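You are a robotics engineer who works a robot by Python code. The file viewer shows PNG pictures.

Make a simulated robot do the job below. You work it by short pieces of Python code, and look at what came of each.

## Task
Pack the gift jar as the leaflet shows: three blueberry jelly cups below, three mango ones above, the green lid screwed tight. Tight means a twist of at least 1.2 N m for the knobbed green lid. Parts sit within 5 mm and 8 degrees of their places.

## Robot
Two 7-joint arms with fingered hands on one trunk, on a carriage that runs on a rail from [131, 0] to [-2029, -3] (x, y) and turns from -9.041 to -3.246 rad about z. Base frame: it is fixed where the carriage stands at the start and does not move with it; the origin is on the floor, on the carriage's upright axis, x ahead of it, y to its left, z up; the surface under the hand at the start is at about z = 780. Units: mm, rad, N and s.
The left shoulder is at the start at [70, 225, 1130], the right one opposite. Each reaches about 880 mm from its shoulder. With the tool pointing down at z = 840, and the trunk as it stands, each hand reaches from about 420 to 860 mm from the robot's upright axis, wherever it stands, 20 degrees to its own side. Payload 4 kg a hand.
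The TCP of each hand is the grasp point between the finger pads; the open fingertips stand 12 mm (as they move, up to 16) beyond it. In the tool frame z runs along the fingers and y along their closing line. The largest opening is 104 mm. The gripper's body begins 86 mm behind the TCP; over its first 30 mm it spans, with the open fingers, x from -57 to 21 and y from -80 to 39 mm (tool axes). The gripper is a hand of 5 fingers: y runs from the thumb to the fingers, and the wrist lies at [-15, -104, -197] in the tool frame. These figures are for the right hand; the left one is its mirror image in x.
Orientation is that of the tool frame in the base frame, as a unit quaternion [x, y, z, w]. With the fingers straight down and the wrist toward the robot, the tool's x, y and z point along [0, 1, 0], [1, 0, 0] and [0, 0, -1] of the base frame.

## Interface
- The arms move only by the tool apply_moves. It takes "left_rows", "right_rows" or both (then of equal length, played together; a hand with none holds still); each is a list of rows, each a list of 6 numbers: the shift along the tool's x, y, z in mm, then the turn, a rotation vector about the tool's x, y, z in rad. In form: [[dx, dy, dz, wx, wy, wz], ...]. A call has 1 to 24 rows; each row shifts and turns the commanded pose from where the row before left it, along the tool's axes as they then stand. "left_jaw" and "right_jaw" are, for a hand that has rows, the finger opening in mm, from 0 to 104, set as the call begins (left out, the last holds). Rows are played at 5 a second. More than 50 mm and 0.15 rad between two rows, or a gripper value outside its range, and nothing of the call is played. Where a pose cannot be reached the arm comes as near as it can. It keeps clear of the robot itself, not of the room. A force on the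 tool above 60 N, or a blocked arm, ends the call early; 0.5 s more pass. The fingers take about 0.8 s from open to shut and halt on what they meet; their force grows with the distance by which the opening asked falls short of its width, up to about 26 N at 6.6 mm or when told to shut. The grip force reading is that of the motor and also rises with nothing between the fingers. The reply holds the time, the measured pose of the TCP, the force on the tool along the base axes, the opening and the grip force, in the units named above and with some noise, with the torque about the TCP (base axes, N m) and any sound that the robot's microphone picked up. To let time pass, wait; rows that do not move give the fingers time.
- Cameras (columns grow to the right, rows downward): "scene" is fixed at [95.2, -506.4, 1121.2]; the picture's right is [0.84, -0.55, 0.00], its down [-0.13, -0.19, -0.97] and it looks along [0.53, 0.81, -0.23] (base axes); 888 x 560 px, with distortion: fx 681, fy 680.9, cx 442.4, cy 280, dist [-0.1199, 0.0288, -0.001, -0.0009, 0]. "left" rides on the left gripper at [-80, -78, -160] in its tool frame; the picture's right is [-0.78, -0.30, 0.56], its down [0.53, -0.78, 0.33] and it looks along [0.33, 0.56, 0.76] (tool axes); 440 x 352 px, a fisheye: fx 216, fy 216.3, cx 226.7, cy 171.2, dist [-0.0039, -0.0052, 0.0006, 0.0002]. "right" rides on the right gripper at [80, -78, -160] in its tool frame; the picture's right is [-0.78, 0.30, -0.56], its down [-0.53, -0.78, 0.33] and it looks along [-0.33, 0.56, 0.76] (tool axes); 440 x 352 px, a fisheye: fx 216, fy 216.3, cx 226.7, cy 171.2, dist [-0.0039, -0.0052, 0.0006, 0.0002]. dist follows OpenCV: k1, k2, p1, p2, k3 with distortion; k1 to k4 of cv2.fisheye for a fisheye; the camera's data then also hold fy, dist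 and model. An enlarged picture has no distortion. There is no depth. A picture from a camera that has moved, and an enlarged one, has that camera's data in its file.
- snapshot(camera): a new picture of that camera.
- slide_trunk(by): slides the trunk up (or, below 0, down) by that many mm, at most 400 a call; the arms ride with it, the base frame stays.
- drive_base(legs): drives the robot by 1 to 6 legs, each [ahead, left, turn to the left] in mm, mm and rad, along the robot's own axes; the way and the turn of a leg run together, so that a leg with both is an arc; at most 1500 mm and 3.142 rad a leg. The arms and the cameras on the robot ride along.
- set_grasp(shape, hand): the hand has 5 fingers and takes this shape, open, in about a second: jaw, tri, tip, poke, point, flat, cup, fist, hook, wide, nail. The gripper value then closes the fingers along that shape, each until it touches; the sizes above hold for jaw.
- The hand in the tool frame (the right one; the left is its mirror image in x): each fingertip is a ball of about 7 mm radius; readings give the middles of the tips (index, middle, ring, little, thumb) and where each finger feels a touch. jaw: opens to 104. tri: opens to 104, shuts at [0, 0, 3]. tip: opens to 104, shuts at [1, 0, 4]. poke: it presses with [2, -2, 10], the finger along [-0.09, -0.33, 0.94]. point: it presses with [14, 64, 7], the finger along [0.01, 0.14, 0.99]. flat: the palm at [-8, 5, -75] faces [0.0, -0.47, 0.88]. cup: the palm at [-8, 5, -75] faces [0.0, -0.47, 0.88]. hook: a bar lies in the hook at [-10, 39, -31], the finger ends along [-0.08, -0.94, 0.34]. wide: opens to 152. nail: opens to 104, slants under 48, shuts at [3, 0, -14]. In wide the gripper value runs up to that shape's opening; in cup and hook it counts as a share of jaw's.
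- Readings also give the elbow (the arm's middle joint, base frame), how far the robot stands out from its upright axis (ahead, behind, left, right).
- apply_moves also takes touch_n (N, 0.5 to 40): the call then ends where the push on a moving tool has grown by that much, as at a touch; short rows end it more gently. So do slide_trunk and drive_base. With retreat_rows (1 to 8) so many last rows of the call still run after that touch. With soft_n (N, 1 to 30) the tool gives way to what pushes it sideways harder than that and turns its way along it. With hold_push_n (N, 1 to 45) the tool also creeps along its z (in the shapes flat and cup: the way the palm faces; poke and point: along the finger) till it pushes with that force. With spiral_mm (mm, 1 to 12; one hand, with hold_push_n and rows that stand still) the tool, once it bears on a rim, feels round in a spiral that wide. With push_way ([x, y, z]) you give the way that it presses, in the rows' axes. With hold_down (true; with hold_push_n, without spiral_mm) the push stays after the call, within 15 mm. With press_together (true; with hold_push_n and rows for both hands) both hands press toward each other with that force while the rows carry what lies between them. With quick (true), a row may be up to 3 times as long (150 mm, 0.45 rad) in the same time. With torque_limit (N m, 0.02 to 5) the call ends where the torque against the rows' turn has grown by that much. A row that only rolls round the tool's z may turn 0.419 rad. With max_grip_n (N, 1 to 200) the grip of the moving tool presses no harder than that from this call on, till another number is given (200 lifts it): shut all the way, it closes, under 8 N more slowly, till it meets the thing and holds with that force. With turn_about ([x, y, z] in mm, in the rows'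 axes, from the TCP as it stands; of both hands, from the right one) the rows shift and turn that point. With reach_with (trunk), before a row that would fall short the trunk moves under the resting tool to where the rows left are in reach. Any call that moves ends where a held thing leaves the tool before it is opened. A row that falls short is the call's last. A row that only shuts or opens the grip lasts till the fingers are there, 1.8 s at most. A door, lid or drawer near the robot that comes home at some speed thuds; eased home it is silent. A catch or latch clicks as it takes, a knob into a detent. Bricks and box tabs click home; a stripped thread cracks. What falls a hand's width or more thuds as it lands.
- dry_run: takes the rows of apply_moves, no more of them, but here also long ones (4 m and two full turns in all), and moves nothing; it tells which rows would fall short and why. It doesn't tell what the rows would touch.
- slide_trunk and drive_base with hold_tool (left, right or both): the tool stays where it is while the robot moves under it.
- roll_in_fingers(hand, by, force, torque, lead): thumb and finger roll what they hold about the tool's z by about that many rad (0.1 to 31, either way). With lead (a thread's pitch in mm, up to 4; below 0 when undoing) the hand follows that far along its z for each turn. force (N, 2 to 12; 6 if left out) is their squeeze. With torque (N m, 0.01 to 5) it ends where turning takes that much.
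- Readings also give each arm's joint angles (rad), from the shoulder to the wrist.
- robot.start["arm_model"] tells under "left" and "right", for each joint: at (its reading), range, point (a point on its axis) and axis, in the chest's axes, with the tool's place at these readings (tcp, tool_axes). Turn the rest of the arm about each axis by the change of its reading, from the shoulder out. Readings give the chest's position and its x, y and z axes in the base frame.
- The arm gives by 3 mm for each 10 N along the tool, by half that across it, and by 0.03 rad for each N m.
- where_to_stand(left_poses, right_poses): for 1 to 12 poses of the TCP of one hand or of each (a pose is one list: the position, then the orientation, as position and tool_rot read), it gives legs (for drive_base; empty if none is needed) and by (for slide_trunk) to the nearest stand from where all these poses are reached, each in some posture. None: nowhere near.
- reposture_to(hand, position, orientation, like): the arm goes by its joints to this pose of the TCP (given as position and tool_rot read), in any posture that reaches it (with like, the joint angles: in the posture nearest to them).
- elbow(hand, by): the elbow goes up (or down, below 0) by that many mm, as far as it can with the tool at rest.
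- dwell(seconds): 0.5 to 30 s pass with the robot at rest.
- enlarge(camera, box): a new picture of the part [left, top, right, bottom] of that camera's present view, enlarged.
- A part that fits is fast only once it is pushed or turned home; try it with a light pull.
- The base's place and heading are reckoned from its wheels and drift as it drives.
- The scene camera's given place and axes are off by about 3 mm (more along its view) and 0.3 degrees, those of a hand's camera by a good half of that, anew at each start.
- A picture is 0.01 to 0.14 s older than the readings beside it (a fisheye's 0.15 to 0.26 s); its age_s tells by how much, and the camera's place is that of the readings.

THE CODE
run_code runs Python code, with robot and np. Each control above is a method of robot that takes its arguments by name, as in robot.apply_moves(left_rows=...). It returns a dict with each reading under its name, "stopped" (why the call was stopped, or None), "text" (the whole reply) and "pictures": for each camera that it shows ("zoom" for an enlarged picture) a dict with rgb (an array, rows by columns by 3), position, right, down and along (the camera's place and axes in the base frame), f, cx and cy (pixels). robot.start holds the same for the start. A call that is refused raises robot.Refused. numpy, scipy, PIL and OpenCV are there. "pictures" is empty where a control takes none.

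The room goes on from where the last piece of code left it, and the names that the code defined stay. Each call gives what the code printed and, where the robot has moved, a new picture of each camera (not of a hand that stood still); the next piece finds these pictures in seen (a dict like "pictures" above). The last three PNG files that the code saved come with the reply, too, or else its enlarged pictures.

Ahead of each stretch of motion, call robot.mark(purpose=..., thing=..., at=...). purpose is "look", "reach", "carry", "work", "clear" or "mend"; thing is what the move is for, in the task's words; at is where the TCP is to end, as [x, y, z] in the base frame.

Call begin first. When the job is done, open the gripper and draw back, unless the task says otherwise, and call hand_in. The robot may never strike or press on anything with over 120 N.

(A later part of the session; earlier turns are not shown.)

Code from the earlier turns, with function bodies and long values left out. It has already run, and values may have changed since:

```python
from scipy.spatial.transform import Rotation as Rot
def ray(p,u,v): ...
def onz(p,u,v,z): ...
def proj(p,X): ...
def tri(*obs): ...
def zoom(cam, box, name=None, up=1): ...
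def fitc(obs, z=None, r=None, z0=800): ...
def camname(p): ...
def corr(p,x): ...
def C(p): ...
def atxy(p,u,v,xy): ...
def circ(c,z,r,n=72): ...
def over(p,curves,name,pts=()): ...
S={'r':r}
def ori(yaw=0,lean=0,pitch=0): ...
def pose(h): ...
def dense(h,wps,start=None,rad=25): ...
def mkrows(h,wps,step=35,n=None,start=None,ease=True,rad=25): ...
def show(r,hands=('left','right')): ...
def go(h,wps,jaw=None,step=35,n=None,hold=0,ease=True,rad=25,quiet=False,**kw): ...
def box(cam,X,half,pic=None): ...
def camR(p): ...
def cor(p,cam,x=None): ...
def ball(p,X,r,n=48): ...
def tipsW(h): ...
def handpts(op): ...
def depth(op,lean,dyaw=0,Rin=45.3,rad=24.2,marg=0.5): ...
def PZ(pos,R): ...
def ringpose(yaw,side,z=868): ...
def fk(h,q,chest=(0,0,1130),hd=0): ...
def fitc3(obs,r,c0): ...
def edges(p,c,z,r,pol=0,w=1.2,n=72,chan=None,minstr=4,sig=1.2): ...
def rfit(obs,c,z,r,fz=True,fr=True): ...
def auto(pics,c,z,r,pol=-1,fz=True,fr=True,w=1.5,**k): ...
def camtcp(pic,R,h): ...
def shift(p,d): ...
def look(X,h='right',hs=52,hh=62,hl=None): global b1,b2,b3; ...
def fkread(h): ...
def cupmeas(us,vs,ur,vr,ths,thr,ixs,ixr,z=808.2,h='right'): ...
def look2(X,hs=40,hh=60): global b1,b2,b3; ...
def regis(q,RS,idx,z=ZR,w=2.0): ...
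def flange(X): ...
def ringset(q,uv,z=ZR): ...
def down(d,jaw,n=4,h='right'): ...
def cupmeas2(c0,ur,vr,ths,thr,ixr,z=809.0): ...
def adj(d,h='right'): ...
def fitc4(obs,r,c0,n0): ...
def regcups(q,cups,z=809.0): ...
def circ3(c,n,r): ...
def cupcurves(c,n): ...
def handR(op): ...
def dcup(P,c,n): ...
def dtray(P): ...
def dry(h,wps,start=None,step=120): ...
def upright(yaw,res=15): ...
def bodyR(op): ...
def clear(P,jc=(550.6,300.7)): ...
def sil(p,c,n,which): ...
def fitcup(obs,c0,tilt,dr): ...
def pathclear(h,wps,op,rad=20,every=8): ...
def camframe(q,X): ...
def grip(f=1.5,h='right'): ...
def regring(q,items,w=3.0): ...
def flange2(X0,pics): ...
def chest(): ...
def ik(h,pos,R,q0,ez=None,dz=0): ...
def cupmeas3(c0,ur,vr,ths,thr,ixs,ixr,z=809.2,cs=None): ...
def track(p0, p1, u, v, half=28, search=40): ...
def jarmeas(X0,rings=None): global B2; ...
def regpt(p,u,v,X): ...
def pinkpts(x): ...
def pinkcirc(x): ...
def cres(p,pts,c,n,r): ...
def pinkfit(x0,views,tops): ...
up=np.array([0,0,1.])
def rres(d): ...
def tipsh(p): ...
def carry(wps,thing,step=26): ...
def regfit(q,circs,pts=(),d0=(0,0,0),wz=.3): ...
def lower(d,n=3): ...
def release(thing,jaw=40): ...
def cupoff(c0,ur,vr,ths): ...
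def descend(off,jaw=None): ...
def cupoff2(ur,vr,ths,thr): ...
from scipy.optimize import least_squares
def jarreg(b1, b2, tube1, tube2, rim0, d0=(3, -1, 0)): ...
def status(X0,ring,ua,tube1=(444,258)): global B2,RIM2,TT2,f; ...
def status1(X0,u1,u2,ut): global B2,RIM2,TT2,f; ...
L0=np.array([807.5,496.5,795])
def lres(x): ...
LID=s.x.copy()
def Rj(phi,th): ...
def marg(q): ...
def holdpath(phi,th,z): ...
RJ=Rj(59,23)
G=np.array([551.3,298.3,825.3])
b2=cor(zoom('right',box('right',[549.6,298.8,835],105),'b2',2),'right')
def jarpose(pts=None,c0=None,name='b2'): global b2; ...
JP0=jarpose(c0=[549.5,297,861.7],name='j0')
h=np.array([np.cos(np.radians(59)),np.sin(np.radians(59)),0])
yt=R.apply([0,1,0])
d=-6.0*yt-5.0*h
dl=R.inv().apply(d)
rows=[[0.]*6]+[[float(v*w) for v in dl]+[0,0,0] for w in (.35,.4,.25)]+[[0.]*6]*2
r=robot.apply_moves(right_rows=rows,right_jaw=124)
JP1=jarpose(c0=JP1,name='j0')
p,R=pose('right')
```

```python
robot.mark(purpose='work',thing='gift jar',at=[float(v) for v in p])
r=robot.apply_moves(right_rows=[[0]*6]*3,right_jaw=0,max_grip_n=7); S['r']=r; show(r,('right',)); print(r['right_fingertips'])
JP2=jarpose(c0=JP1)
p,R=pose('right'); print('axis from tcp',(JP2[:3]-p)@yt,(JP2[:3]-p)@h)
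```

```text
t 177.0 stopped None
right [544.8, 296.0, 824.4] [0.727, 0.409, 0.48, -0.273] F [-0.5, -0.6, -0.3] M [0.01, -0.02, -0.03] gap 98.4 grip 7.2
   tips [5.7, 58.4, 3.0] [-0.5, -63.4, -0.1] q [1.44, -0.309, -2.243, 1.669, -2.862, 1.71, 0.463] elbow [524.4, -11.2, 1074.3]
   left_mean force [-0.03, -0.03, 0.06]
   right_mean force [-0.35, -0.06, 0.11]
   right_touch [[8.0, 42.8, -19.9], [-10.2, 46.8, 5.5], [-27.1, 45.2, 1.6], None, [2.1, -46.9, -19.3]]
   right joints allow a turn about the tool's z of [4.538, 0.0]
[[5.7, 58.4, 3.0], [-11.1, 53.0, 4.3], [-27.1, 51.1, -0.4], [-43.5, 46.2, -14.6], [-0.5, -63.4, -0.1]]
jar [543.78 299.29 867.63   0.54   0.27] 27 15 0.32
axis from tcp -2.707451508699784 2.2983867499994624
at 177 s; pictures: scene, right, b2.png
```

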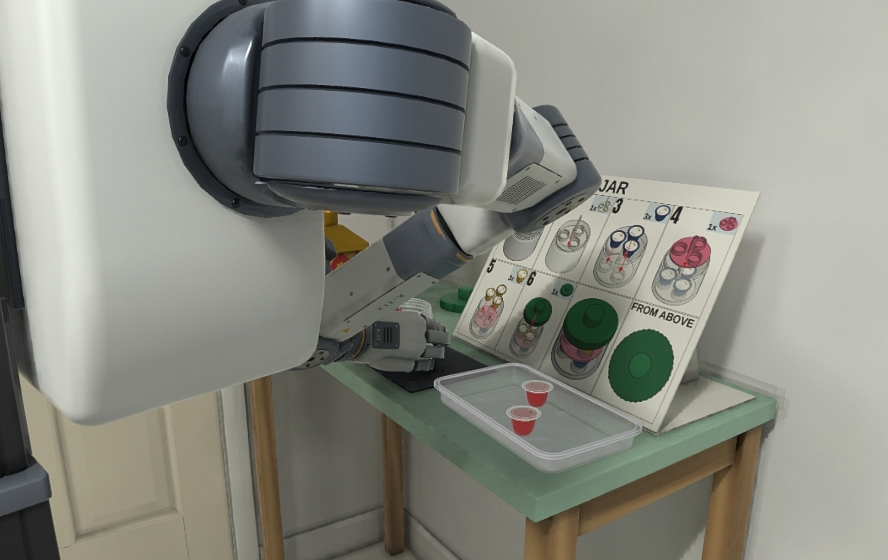

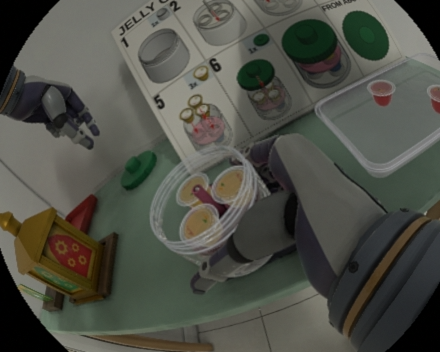

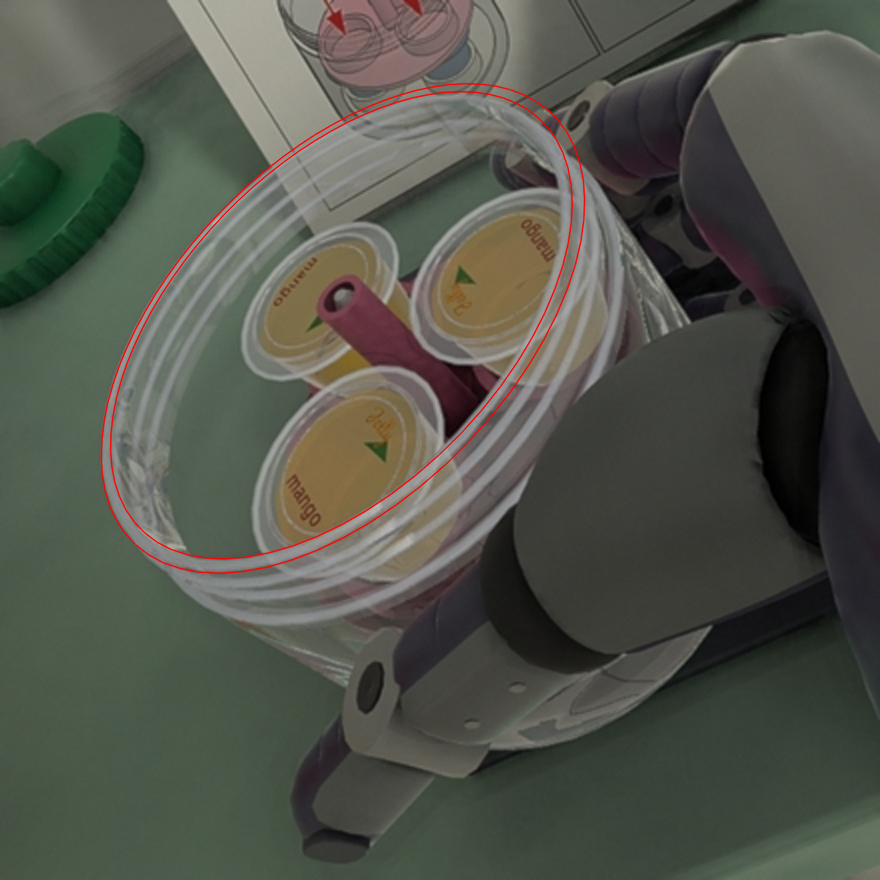

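```python
b1=cor(zoom('scene',box('scene',[560,275,830],45),'b1'),'scene')
b3=cor(zoom('left',[350,230,440,352],'b3',2),'left')
b2=cor(zoom('right',[160,110,320,310],'b2',2),'right')
print(r['text'])
```

```text
time_s: 177.0
left_position: [700.3, 441.7, 930.6]
left_tool_rot: [0.643, 0.766, 0.0, 0.002]
left_contact_force: [-0.5, 0.7, 1.1]
left_mean force: [-0.03, -0.03, 0.06]
left_moment: [-0.01, -0.04, 0.02]
left_finger_gap: 27.4
left_gripper_force: 0.0
left_shape: tip
left_fingertips: [[0.2, 21.5, 4.7], [8.7, -3.7, -46.8], [25.1, -6.6, -55.1], [36.4, -8.9, -61.8], [-0.1, -22.4, 3.0]]
left_joint angles: [0.887, 0.604, -0.433, 1.555, 0.684, -1.529, 0.293]
left_elbow: [318.5, 471.2, 961.2]
right_position: [544.8, 296.0, 824.4]
right_tool_rot: [0.727, 0.409, 0.48, -0.273]
right_contact_force: [-0.5, -0.6, -0.3]
right_mean force: [-0.35, -0.06, 0.11]
right_moment: [0.01, -0.02, -0.03]
right_finger_gap: 98.4
right_gripper_force: 7.2
right_shape: wide
right_fingertips: [[5.7, 58.4, 3.0], [-11.1, 53.0, 4.3], [-27.1, 51.1, -0.4], [-43.5, 46.2, -14.6], [-0.5, -63.4, -0.1]]
right_touch: [[8.0, 42.8, -19.9], [-10.2, 46.8, 5.5], [-27.1, 45.2, 1.6], -, [2.1, -46.9, -19.3]]
right_joint angles: [1.44, -0.309, -2.243, 1.669, -2.862, 1.71, 0.463]
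right_elbow: [524.4, -11.2, 1074.3]
right joints allow a turn about the tool's z of: [4.538, 0.0]
trunk travel left (down, up): [-625.0, 315.0]
robot x, y, heading: [125.2, 1.0, 0.239]
stands out: [710.0, 2336.0, 680.0, 294.0]
chest position: [123.5, -0.2, 1128.3]
chest axes: [[0.9717, 0.2362, 0.0], [-0.2362, 0.9717, 0.0], [0.0, 0.0, 1.0]]
at 177 s; pictures: b1.png, b3.png, b2.png
```

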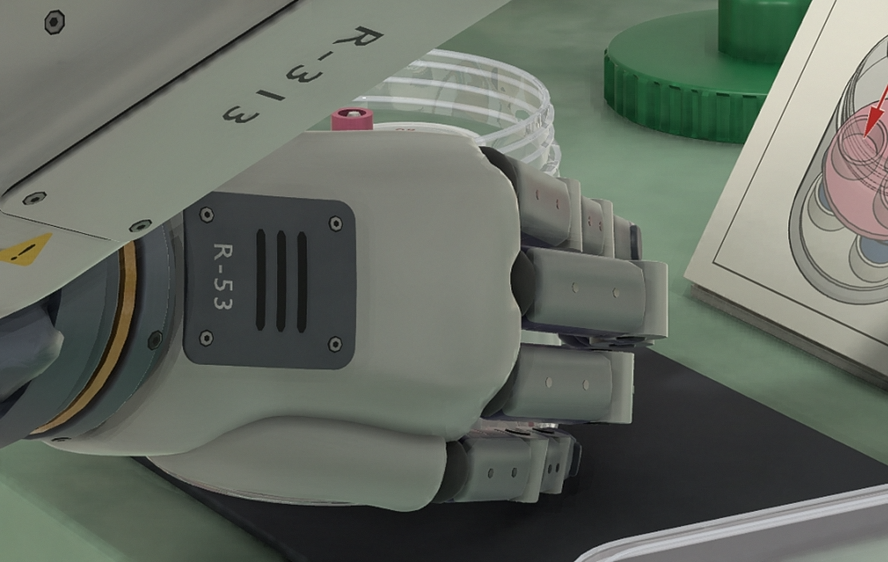

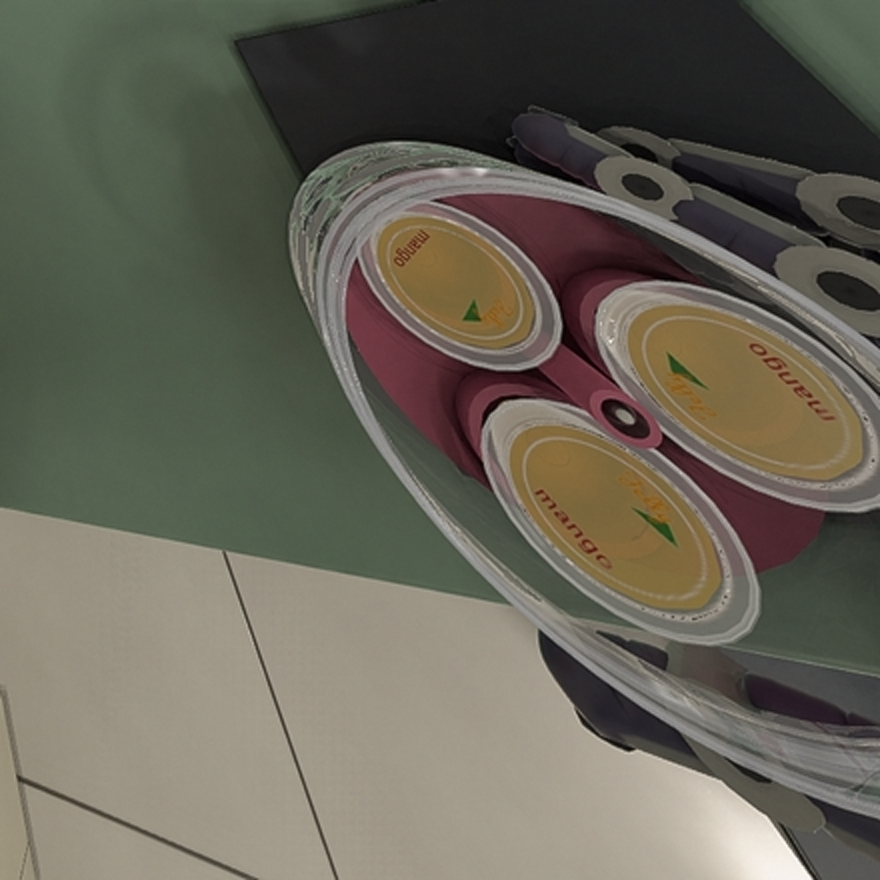

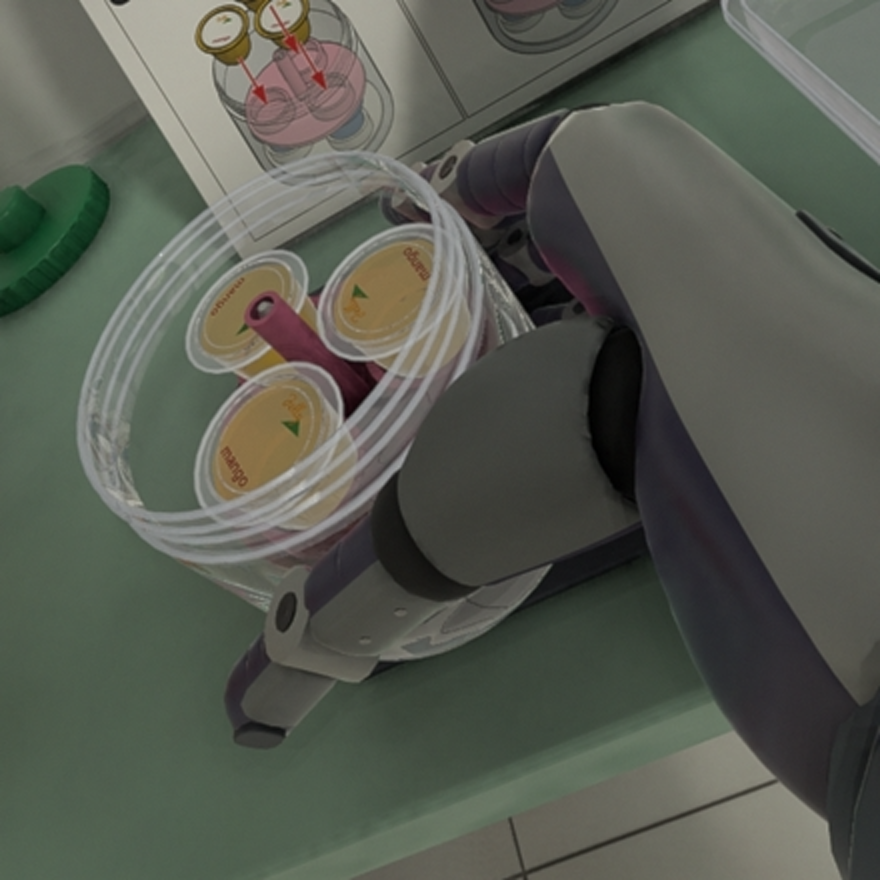

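```python
r=robot.apply_moves(right_rows=[[0]*6]*4,right_jaw=0,max_grip_n=200); S['r']=r; show(r,('right',)); print(r['right_fingertips'])
JP3=jarpose(c0=[546,300.3,864.3,0,0])
p,R=pose('right'); print('axis from tcp',(JP3[:3]-p)@yt,(JP3[:3]-p)@h)
b3=cor(zoom('left',[350,230,440,352],'b3',2),'left')
```

```text
t 178.3 stopped None
right [545.1, 295.9, 824.7] [0.727, 0.408, 0.482, -0.271] F [1.6, -0.4, 0.7] M [0.04, 0.03, -0.05] gap 99.9 grip 26.2
   tips [6.1, 56.1, 3.8] [-0.4, -58.3, 2.3] q [1.44, -0.309, -2.243, 1.669, -2.862, 1.71, 0.464] elbow [524.4, -11.2, 1074.3]
   left_mean force [-0.22, -0.14, -0.2]
   right_mean force [0.44, -0.45, 0.65]
   right_touch [[7.5, 40.8, -18.5], [-9.2, 45.7, 4.9], [-27.3, 43.9, 0.9], None, [2.0, -48.3, -18.3]]
   right joints allow a turn about the tool's z of [4.538, 0.0]
[[6.1, 56.1, 3.8], [-10.6, 49.2, 4.4], [-27.9, 48.9, -0.5], [-42.8, 54.2, -17.1], [-0.4, -58.3, 2.3]]
jar [544.5  300.2  866.56   0.66  -1.06] 33 21 0.34
axis from tcp -2.873538722446688 3.3779754660807746
at 178 s; pictures: scene, b2.png, b3.png
```

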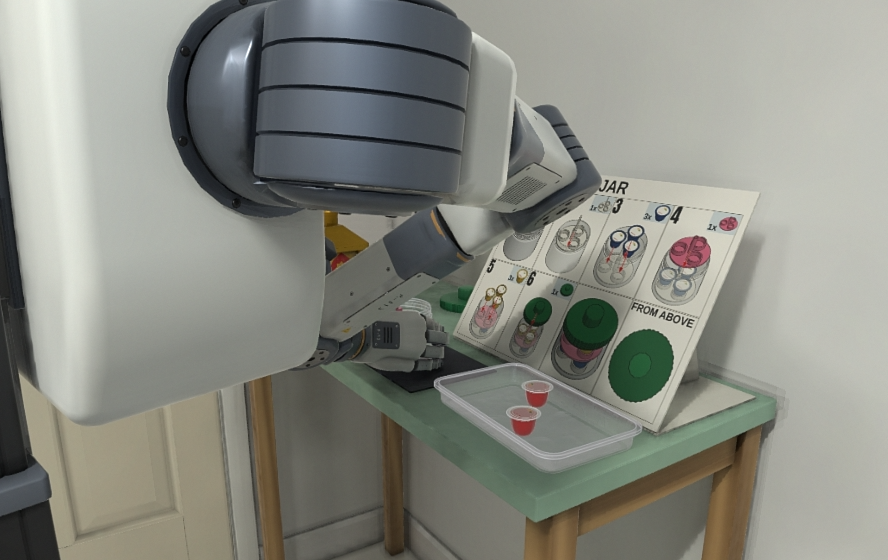

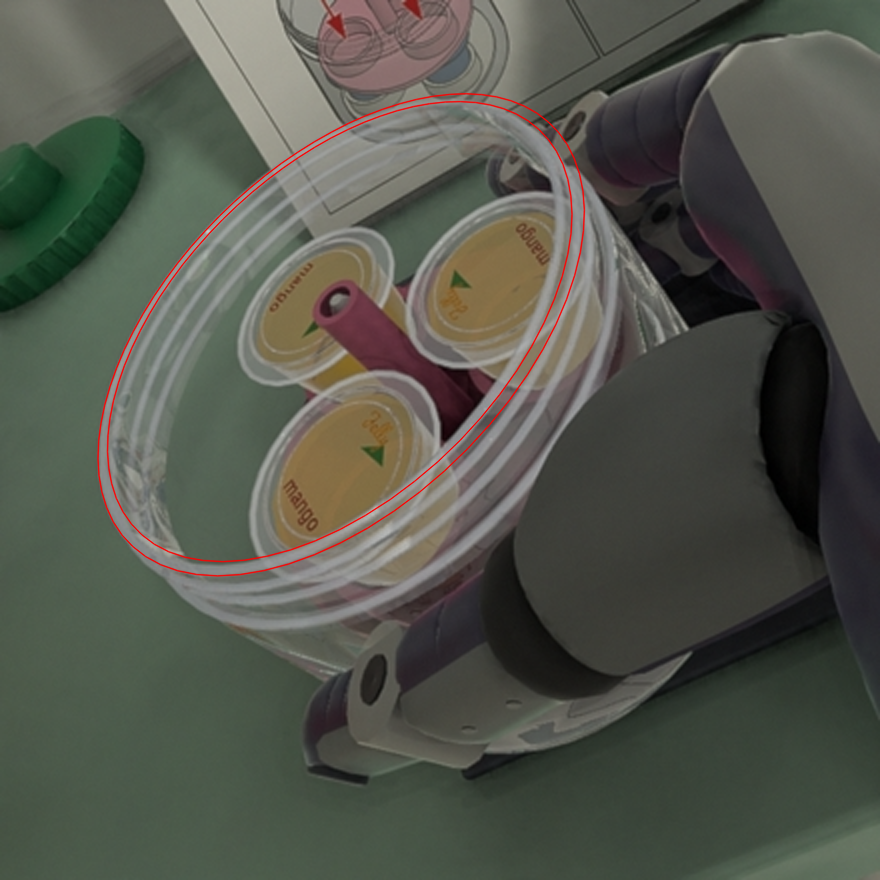

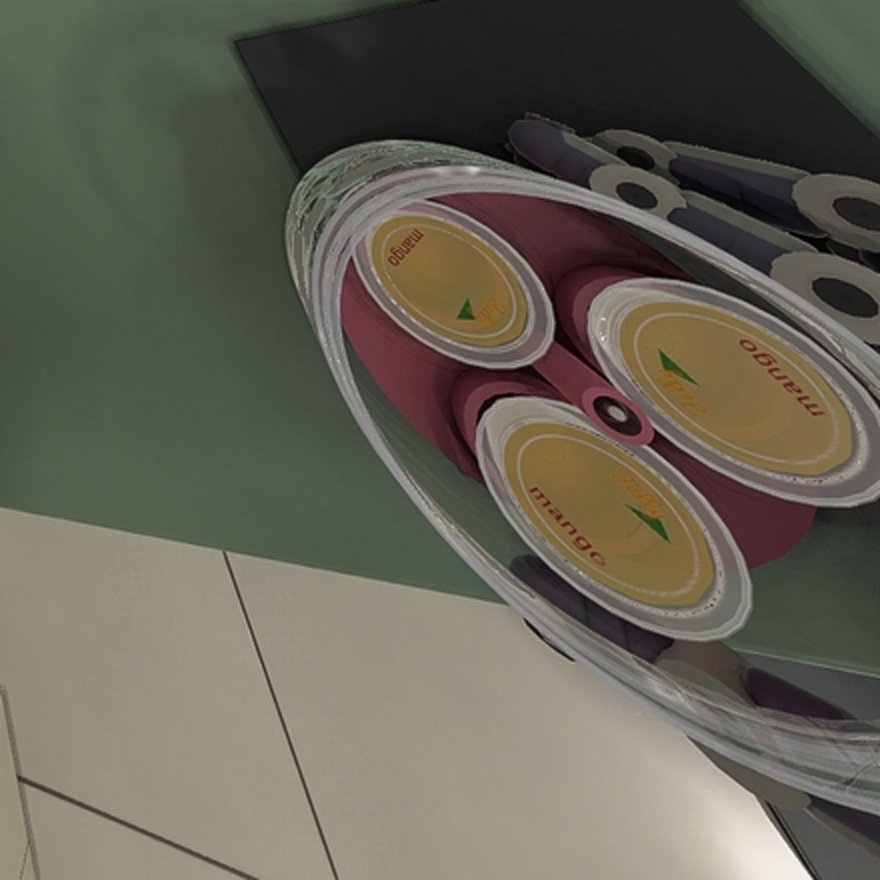

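```python
robot.mark(purpose='reach',thing='knobbed green lid',at=[808,494,812])
wl=[([775,480,885],ori(11,0,0)),([808.5,494,838],ori(12,0,0))]
t=dry('left',wl+[([808.5,494,811],ori(12,0,0))])
if 'every row is in reach' in t:
    r=robot.set_grasp(shape='tri',hand='left'); S['r']=r; print(r['left_fingertips'])
    r=go('left',wl,jaw=60,step=24,hold=3); print(r['left_fingertips'],r['right_gripper_force'],r['right_position'])
    l1=cor(zoom('scene',box('scene',L0+[0,0,25],36),'l1'),'scene')
    l2=cor(zoom('left',box('left',L0+[0,0,10],75),'l2',2),'left')
    l3=cor(zoom('right',box('right',L0+[0,0,25],42),'l3',2),'right')
```

```text
3 rows: every row is in reach
left 
[[-9.4, 57.6, 2.9], [9.4, 53.1, 3.2], [25.1, -6.6, -55.1], [36.4, -8.9, -61.8], [-0.1, -59.3, 1.9]]
t 182.1 stopped None
left [808.8, 493.1, 838.2] [0.632, 0.775, 0.0, -0.002] F [0.2, -0.4, -0.1] M [0.01, 0.02, -0.02] gap 59.6 grip 0.2
   tips [-9.1, 36.5, 3.9] [-0.3, -38.4, 3.0] q [1.084, 0.379, -0.503, 0.782, 0.614, -1.105, 0.021] elbow [393.2, 415.9, 995.3]
   left_mean force [0.48, 0.01, -0.15]
   right_mean force [0.41, -0.39, 0.86]
   right_touch [[8.2, 41.2, -18.3], [-10.7, 43.5, 5.2], None, None, [1.2, -49.9, -18.0]]
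   left joints allow a turn about the tool's z of [0.524, -1.047]
[[-9.1, 36.5, 3.9], [9.3, 36.8, 4.4], [25.1, -6.6, -55.1], [36.7, -8.0, -62.2], [-0.3, -38.4, 3.0]] 25.8 [544.4, 295.8, 824.6]
at 182 s; pictures: scene, left, l1.png, l2.png, l3.png
```

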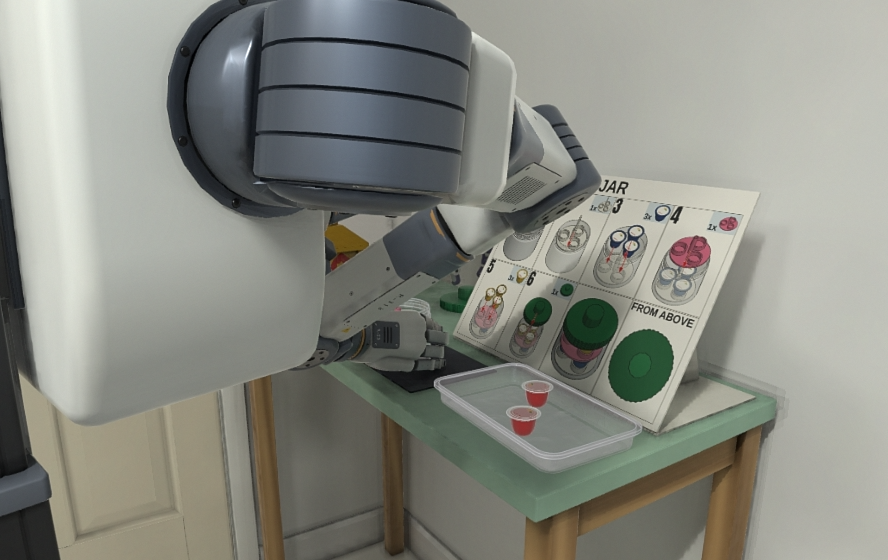

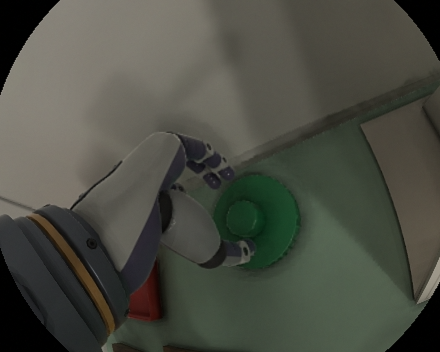

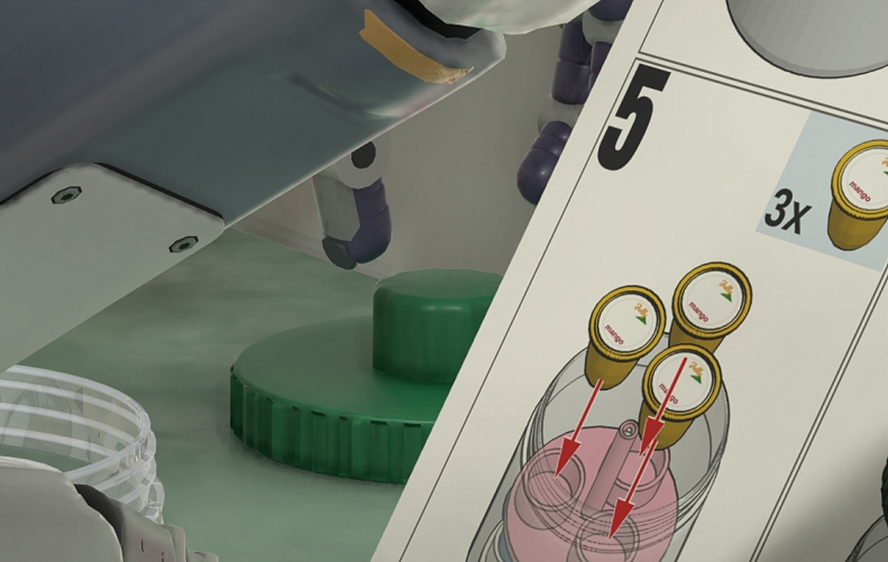

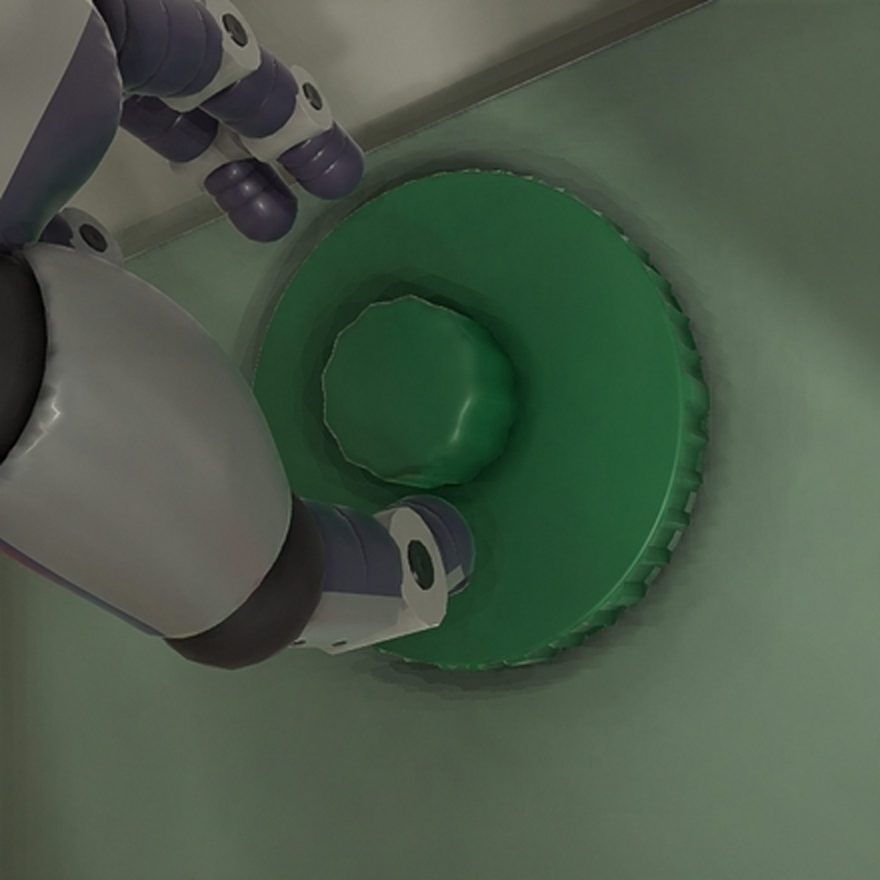

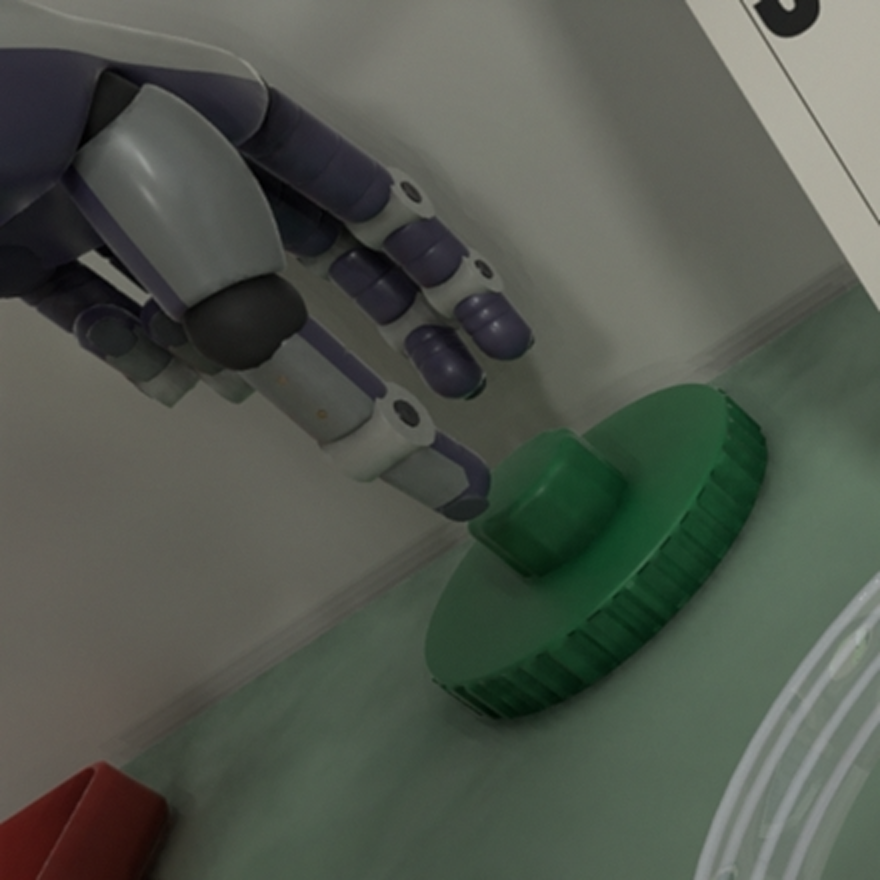

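```python
top2=[(470,169),(410,183),(340,222),(290,277),(262,350),(253,390),(540,181),(600,217),(650,280),(677,370),(680,440),(662,520),(620,590),(560,638),(480,663),(410,660)]
s=least_squares(lambda c:cres(l2,top2,c,up,51.5),[808,496,795]); print(s.x,np.round(s.fun,1))
s2=least_squares(lambda c:cres(l2,top2,np.r_[c[:2],794.8],up,c[2]),[808,496,51.5]); print(s2.x)
L2=shift(l2,LID[:2]-s2.x[:2]); 
top3=[(700,384),(660,392),(600,422),(470,530),(440,585),(425,645),(435,680),(490,680),(560,640),(640,570),(700,490),(728,420)]
s3=least_squares(lambda c:cres(l3,top3,np.r_[c[:2],794.8],up,51.5),[808,496]); L3=shift(l3,LID[:2]-s3.x[:2]); print(s3.x)
th,e=tri((l1,362,238),(L2,425,545),(L3,464,492)); md,e2=tri((l1,541,180),(L2,262,206),(L3,452,370)); ix,e3=tri((L2,328,166),(L3,504,332)); print(th,e,md,e2,ix,e3)
p,R=pose('left'); mid=(th+(md+ix)/2)/2; print('lid-mid',R.inv().apply(np.r_[LID[:2],806.5]-mid),'lid-tcp (cam)',R.inv().apply(np.r_[s2.x[:2],806.5]-p))
over(l2,[circ(s2.x,794.8,s2.x[2]),circ(s2.x,814.2,18),circ(s2.x,794.8,18)],'o2')
```

```text
[806.76 495.68 793.  ] [ 0.4 -0.2  0.1  0.5 -0.6 -0.4  0.3  0.  -0.2 -0.7 -0.3  0.2  0.5  0.2 -0.1  0.1]
[806.25 494.82  51.04]
[810.09 498.18]
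[772.37 483.31 831.82] [0.95, 0.7, 0.57] [842.62 505.59 834.31] [1.52, 0.54, 1.22] [845.3  487.79 835.12] [0.92, 0.92]
lid-mid [ 3.96 -2.17 26.78] lid-tcp (cam) [ 2.1  -2.08 31.71]
at 182 s; pictures: o2.png
```

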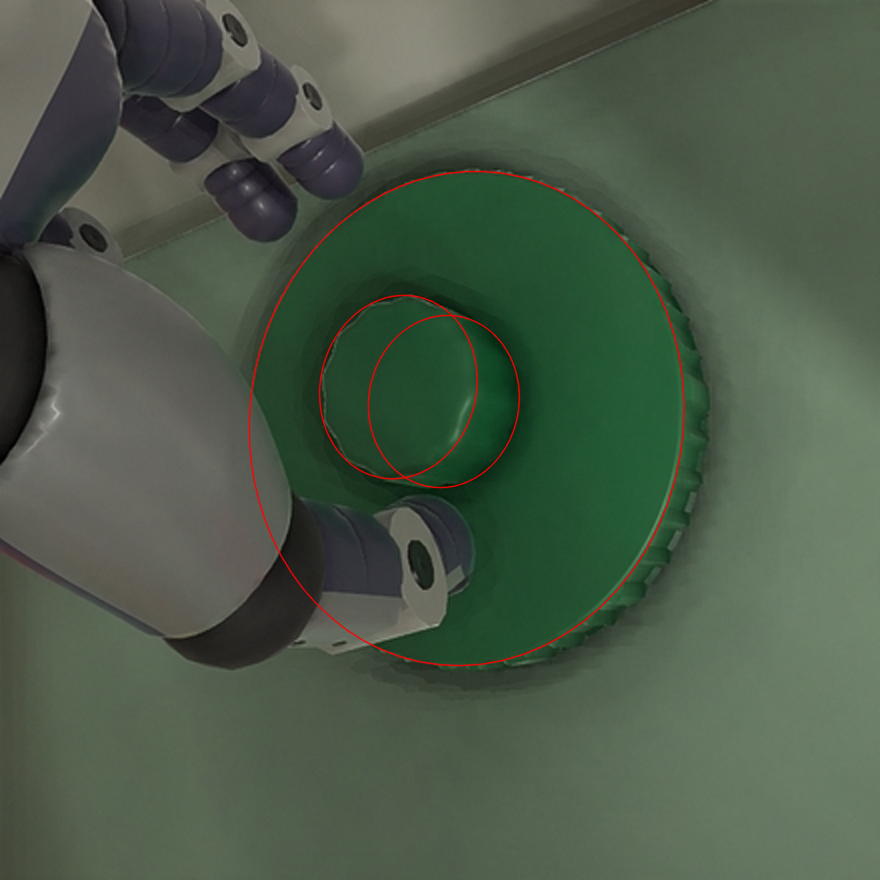

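```python
off=[2.7,-2.0,26.8]
rows=[[off[0]*.6,off[1]*.6,off[2]*.3,0,0,0],[off[0]*.4,off[1]*.4,off[2]*.36,0,0,0],[0,0,off[2]*.23,0,0,0],[0,0,off[2]*.11,0,0,0]]+[[0.]*6]*3
r=robot.apply_moves(left_rows=rows,left_jaw=50); S['r']=r; show(r,('left',)); print(r['left_fingertips'])
l1=cor(zoom('scene',box('scene',L0+[0,0,10],28),'l1'),'scene')
l2=cor(zoom('left',box('left',L0+[0,0,10],75),'l2',2),'left')
l3=cor(zoom('right',box('right',L0+[0,0,15],32),'l3',2),'right')
```

```text
t 183.8 stopped None
left [806.9, 494.9, 811.7] [0.632, 0.775, 0.0, -0.002] F [-0.3, 0.8, 0.3] M [0.01, 0.0, 0.0] gap 49.5 grip 0.0
   tips [-9.3, 31.6, 4.4] [0.2, -33.0, 2.7] q [1.052, 0.37, -0.501, 0.752, 0.613, -1.051, 0.005] elbow [390.9, 415.2, 985.7]
   left_mean force [-0.13, 0.02, -0.01]
   right_mean force [0.55, -0.37, 1.11]
   right_touch [[8.4, 41.1, -18.4], [-9.8, 43.8, 6.1], None, None, [0.7, -48.8, -18.1]]
   left joints allow a turn about the tool's z of [0.524, -1.047]
[[-9.3, 31.6, 4.4], [8.6, 31.9, 4.4], [25.1, -6.6, -55.1], [36.7, -8.0, -62.2], [0.2, -33.0, 2.7]]
at 184 s; pictures: scene, left, l1.png, l2.png, l3.png
```

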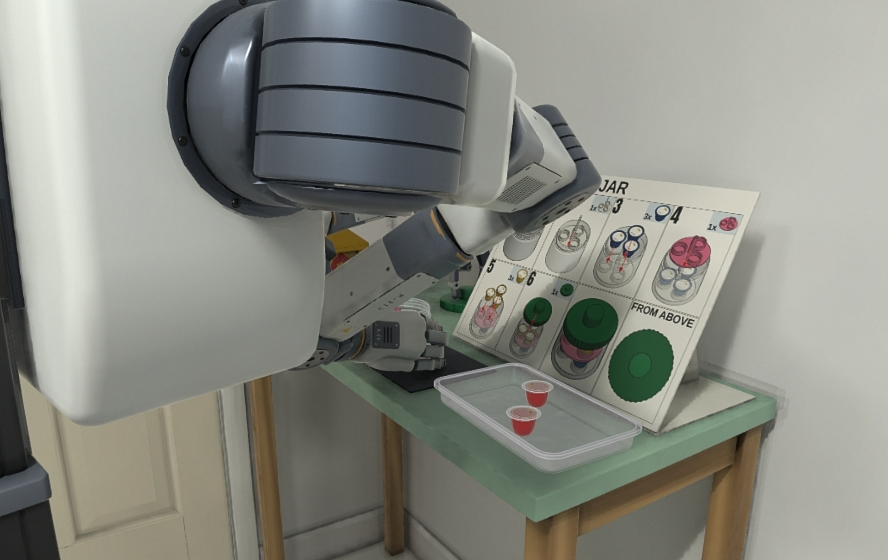

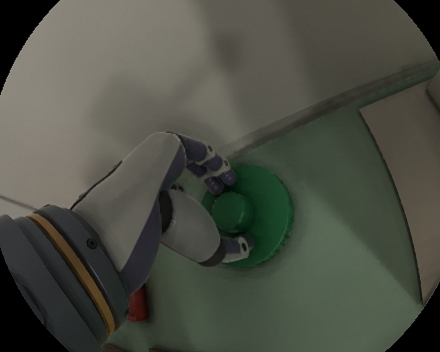

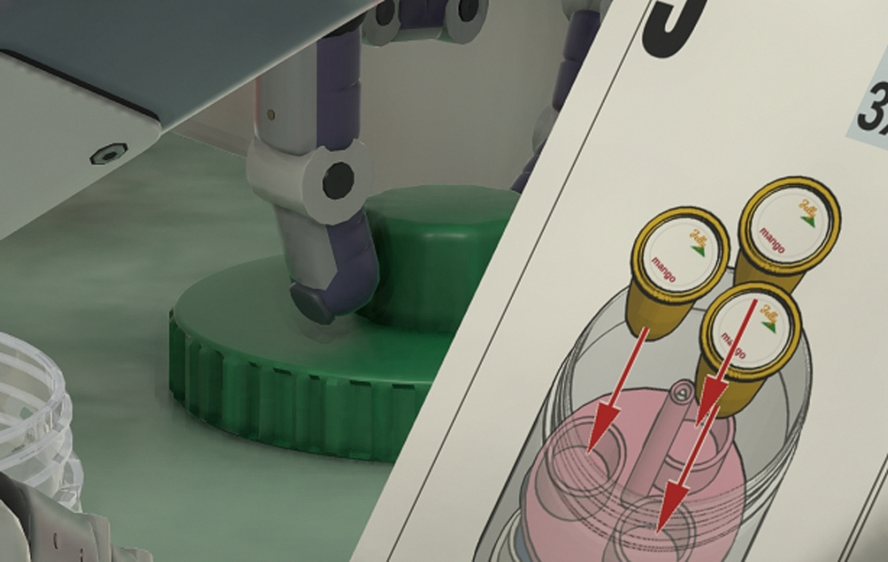

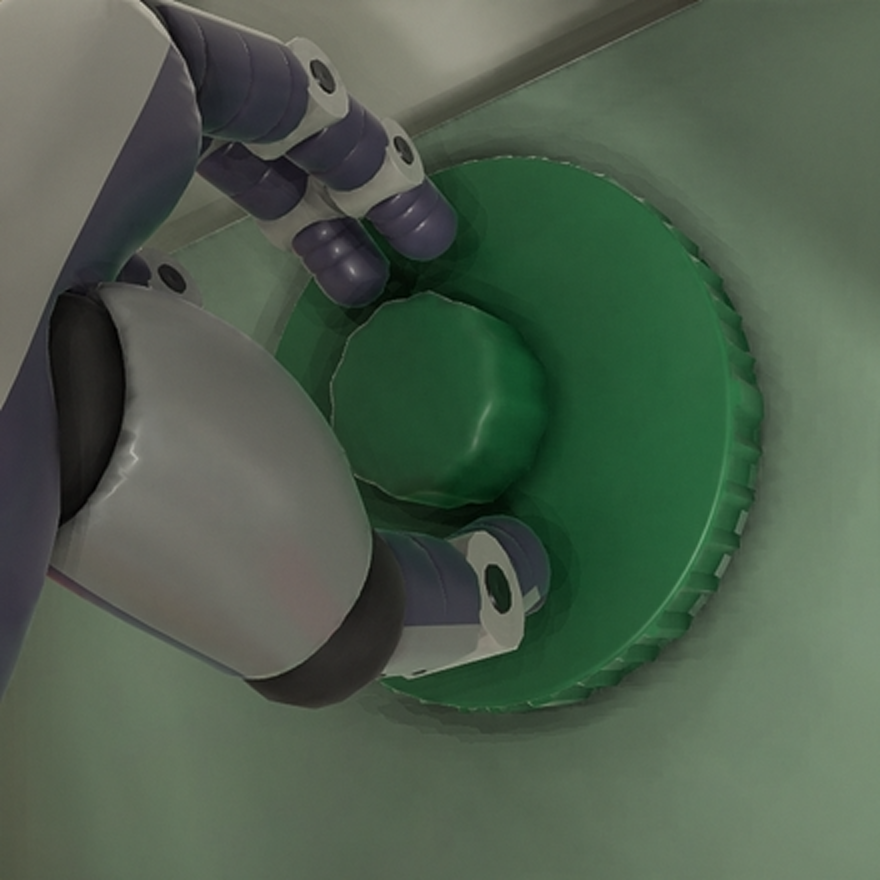

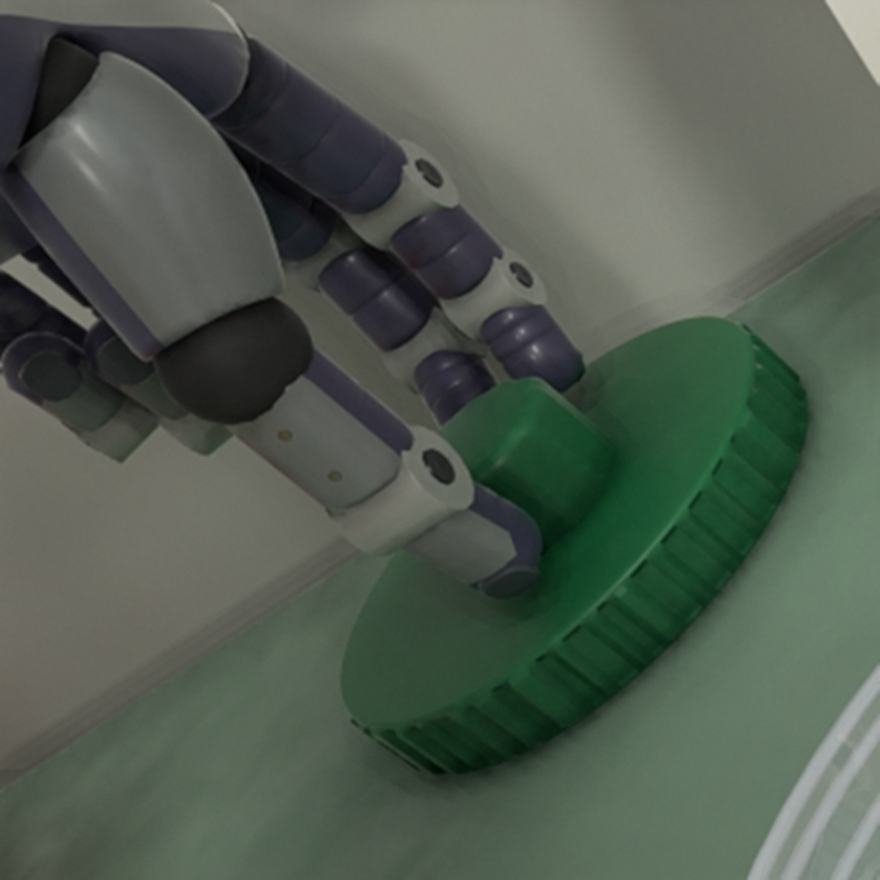

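```python
r=robot.apply_moves(left_rows=[[0]*6]*5,left_jaw=0,max_grip_n=200); S['r']=r; show(r,('left',)); print(r['left_fingertips'])
l1=cor(zoom('scene',box('scene',L0+[0,0,10],28),'l1'),'scene')
l2=cor(zoom('left',box('left',L0+[0,0,10],75),'l2',2),'left')
l3=cor(zoom('right',box('right',L0+[0,0,15],32),'l3',2),'right')
```

```text
t 186.0 stopped None
left [806.7, 495.0, 811.6] [0.632, 0.775, 0.0, -0.002] F [0.0, -0.2, 1.1] M [0.02, -0.02, 0.0] gap 26.9 grip 18.6
   tips [-8.4, 19.2, 3.4] [0.3, -22.8, 2.5] q [1.052, 0.37, -0.501, 0.752, 0.613, -1.051, 0.005] elbow [390.9, 415.2, 985.7]
   left_mean force [0.07, 0.06, 0.25]
   left_touch [[-6.6, 15.0, 4.1], [8.8, 16.2, 3.4], None, None, [0.0, -18.3, 3.1]]
   right_mean force [0.13, 0.05, 0.7]
   right_touch [[8.1, 41.0, -18.2], [-10.3, 45.3, 6.3], None, None, [2.0, -47.9, -18.0]]
   left joints allow a turn about the tool's z of [0.524, -1.047]
[[-8.4, 19.2, 3.4], [10.5, 19.7, 3.7], [24.2, -5.9, -64.0], [36.4, -7.5, -68.7], [0.3, -22.8, 2.5]]
at 186 s; pictures: scene, left, l1.png, l2.png, l3.png
```

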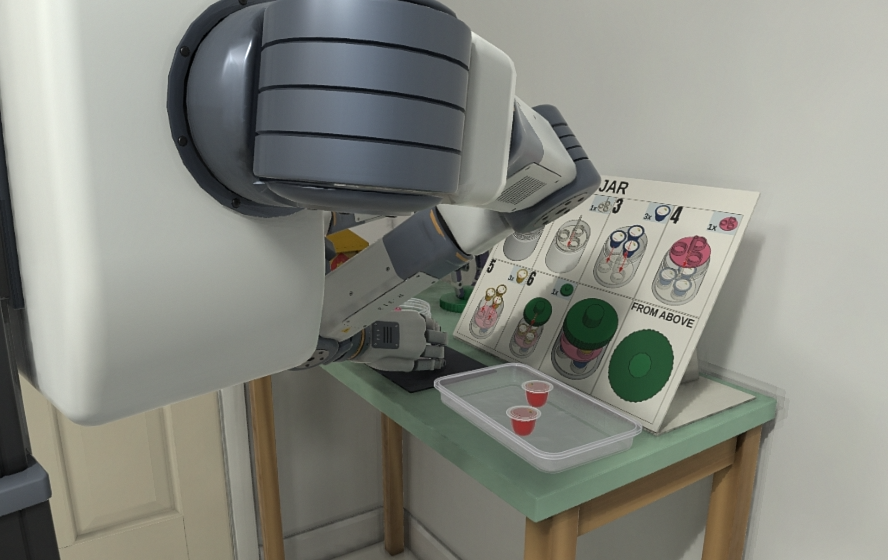

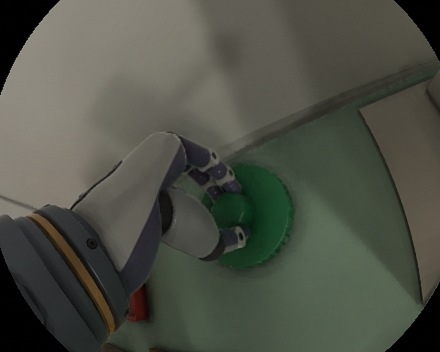

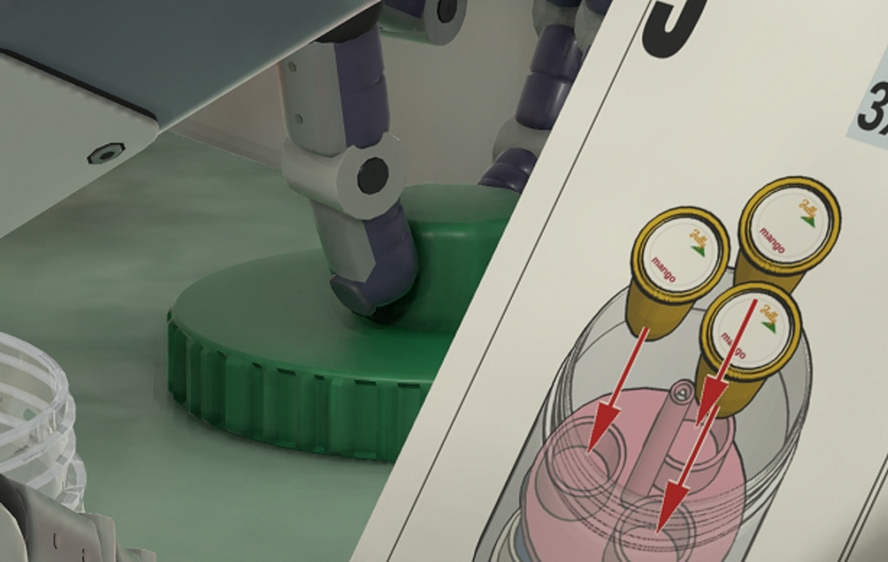

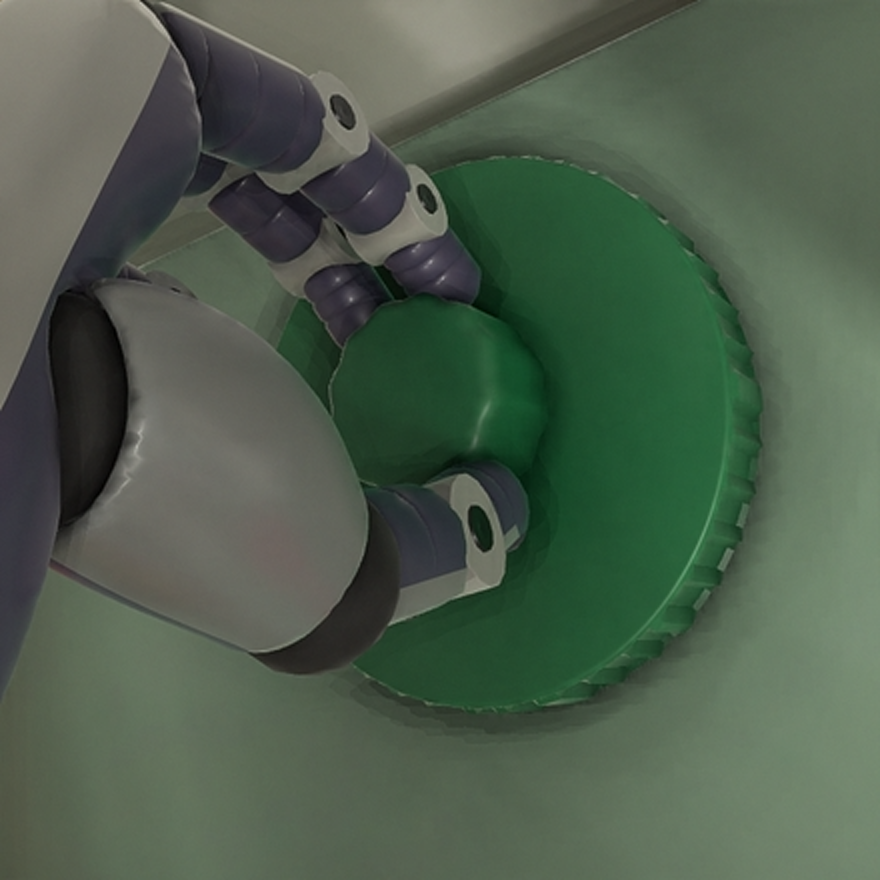

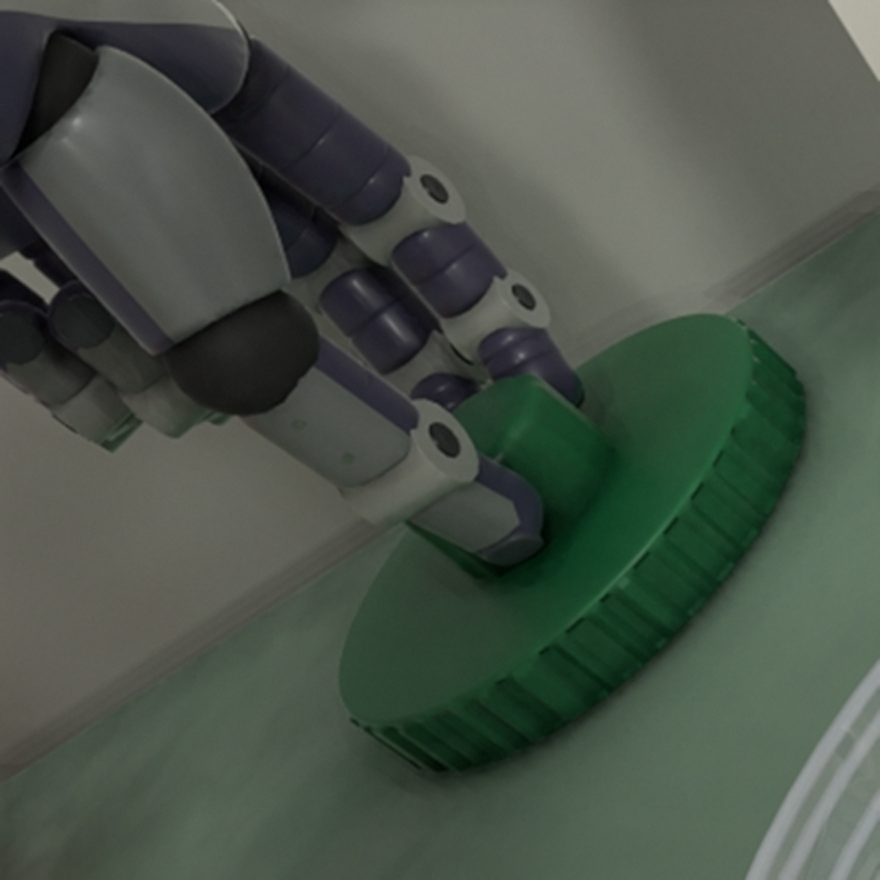

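```python
p,R=pose('left')
JC=np.array([546.5,300.5,0])
for y0 in (75,60,45):
    wl=[([p[0]-8,p[1]-4,860],ori(12,0,0)),([690,420,925],ori(12+(y0-12)*.35,0,0)),(JC+[0,0,925],ori(y0,0,0)),(JC+[0,0,890],ori(y0,0,0))]
    turn=[(JC+[0,0,888+(y-y0)*0.02],ori(y,0,0)) for y in np.arange(y0-25,-215,-25)]
    print(y0,[int(y) for y in np.arange(y0-25,-215,-25)]); t=dry('left',wl+turn)
```

```text
75 [50, 25, 0, -25, -50, -75, -100, -125, -150, -175, -200]
17 rows: every row is in reach
left 
60 [35, 10, -15, -40, -65, -90, -115, -140, -165, -190]
16 rows: every row is in reach
left 
45 [20, -5, -30, -55, -80, -105, -130, -155, -180, -205]
16 rows: every row is in reach
left
at 186 s; pictures: scene
```

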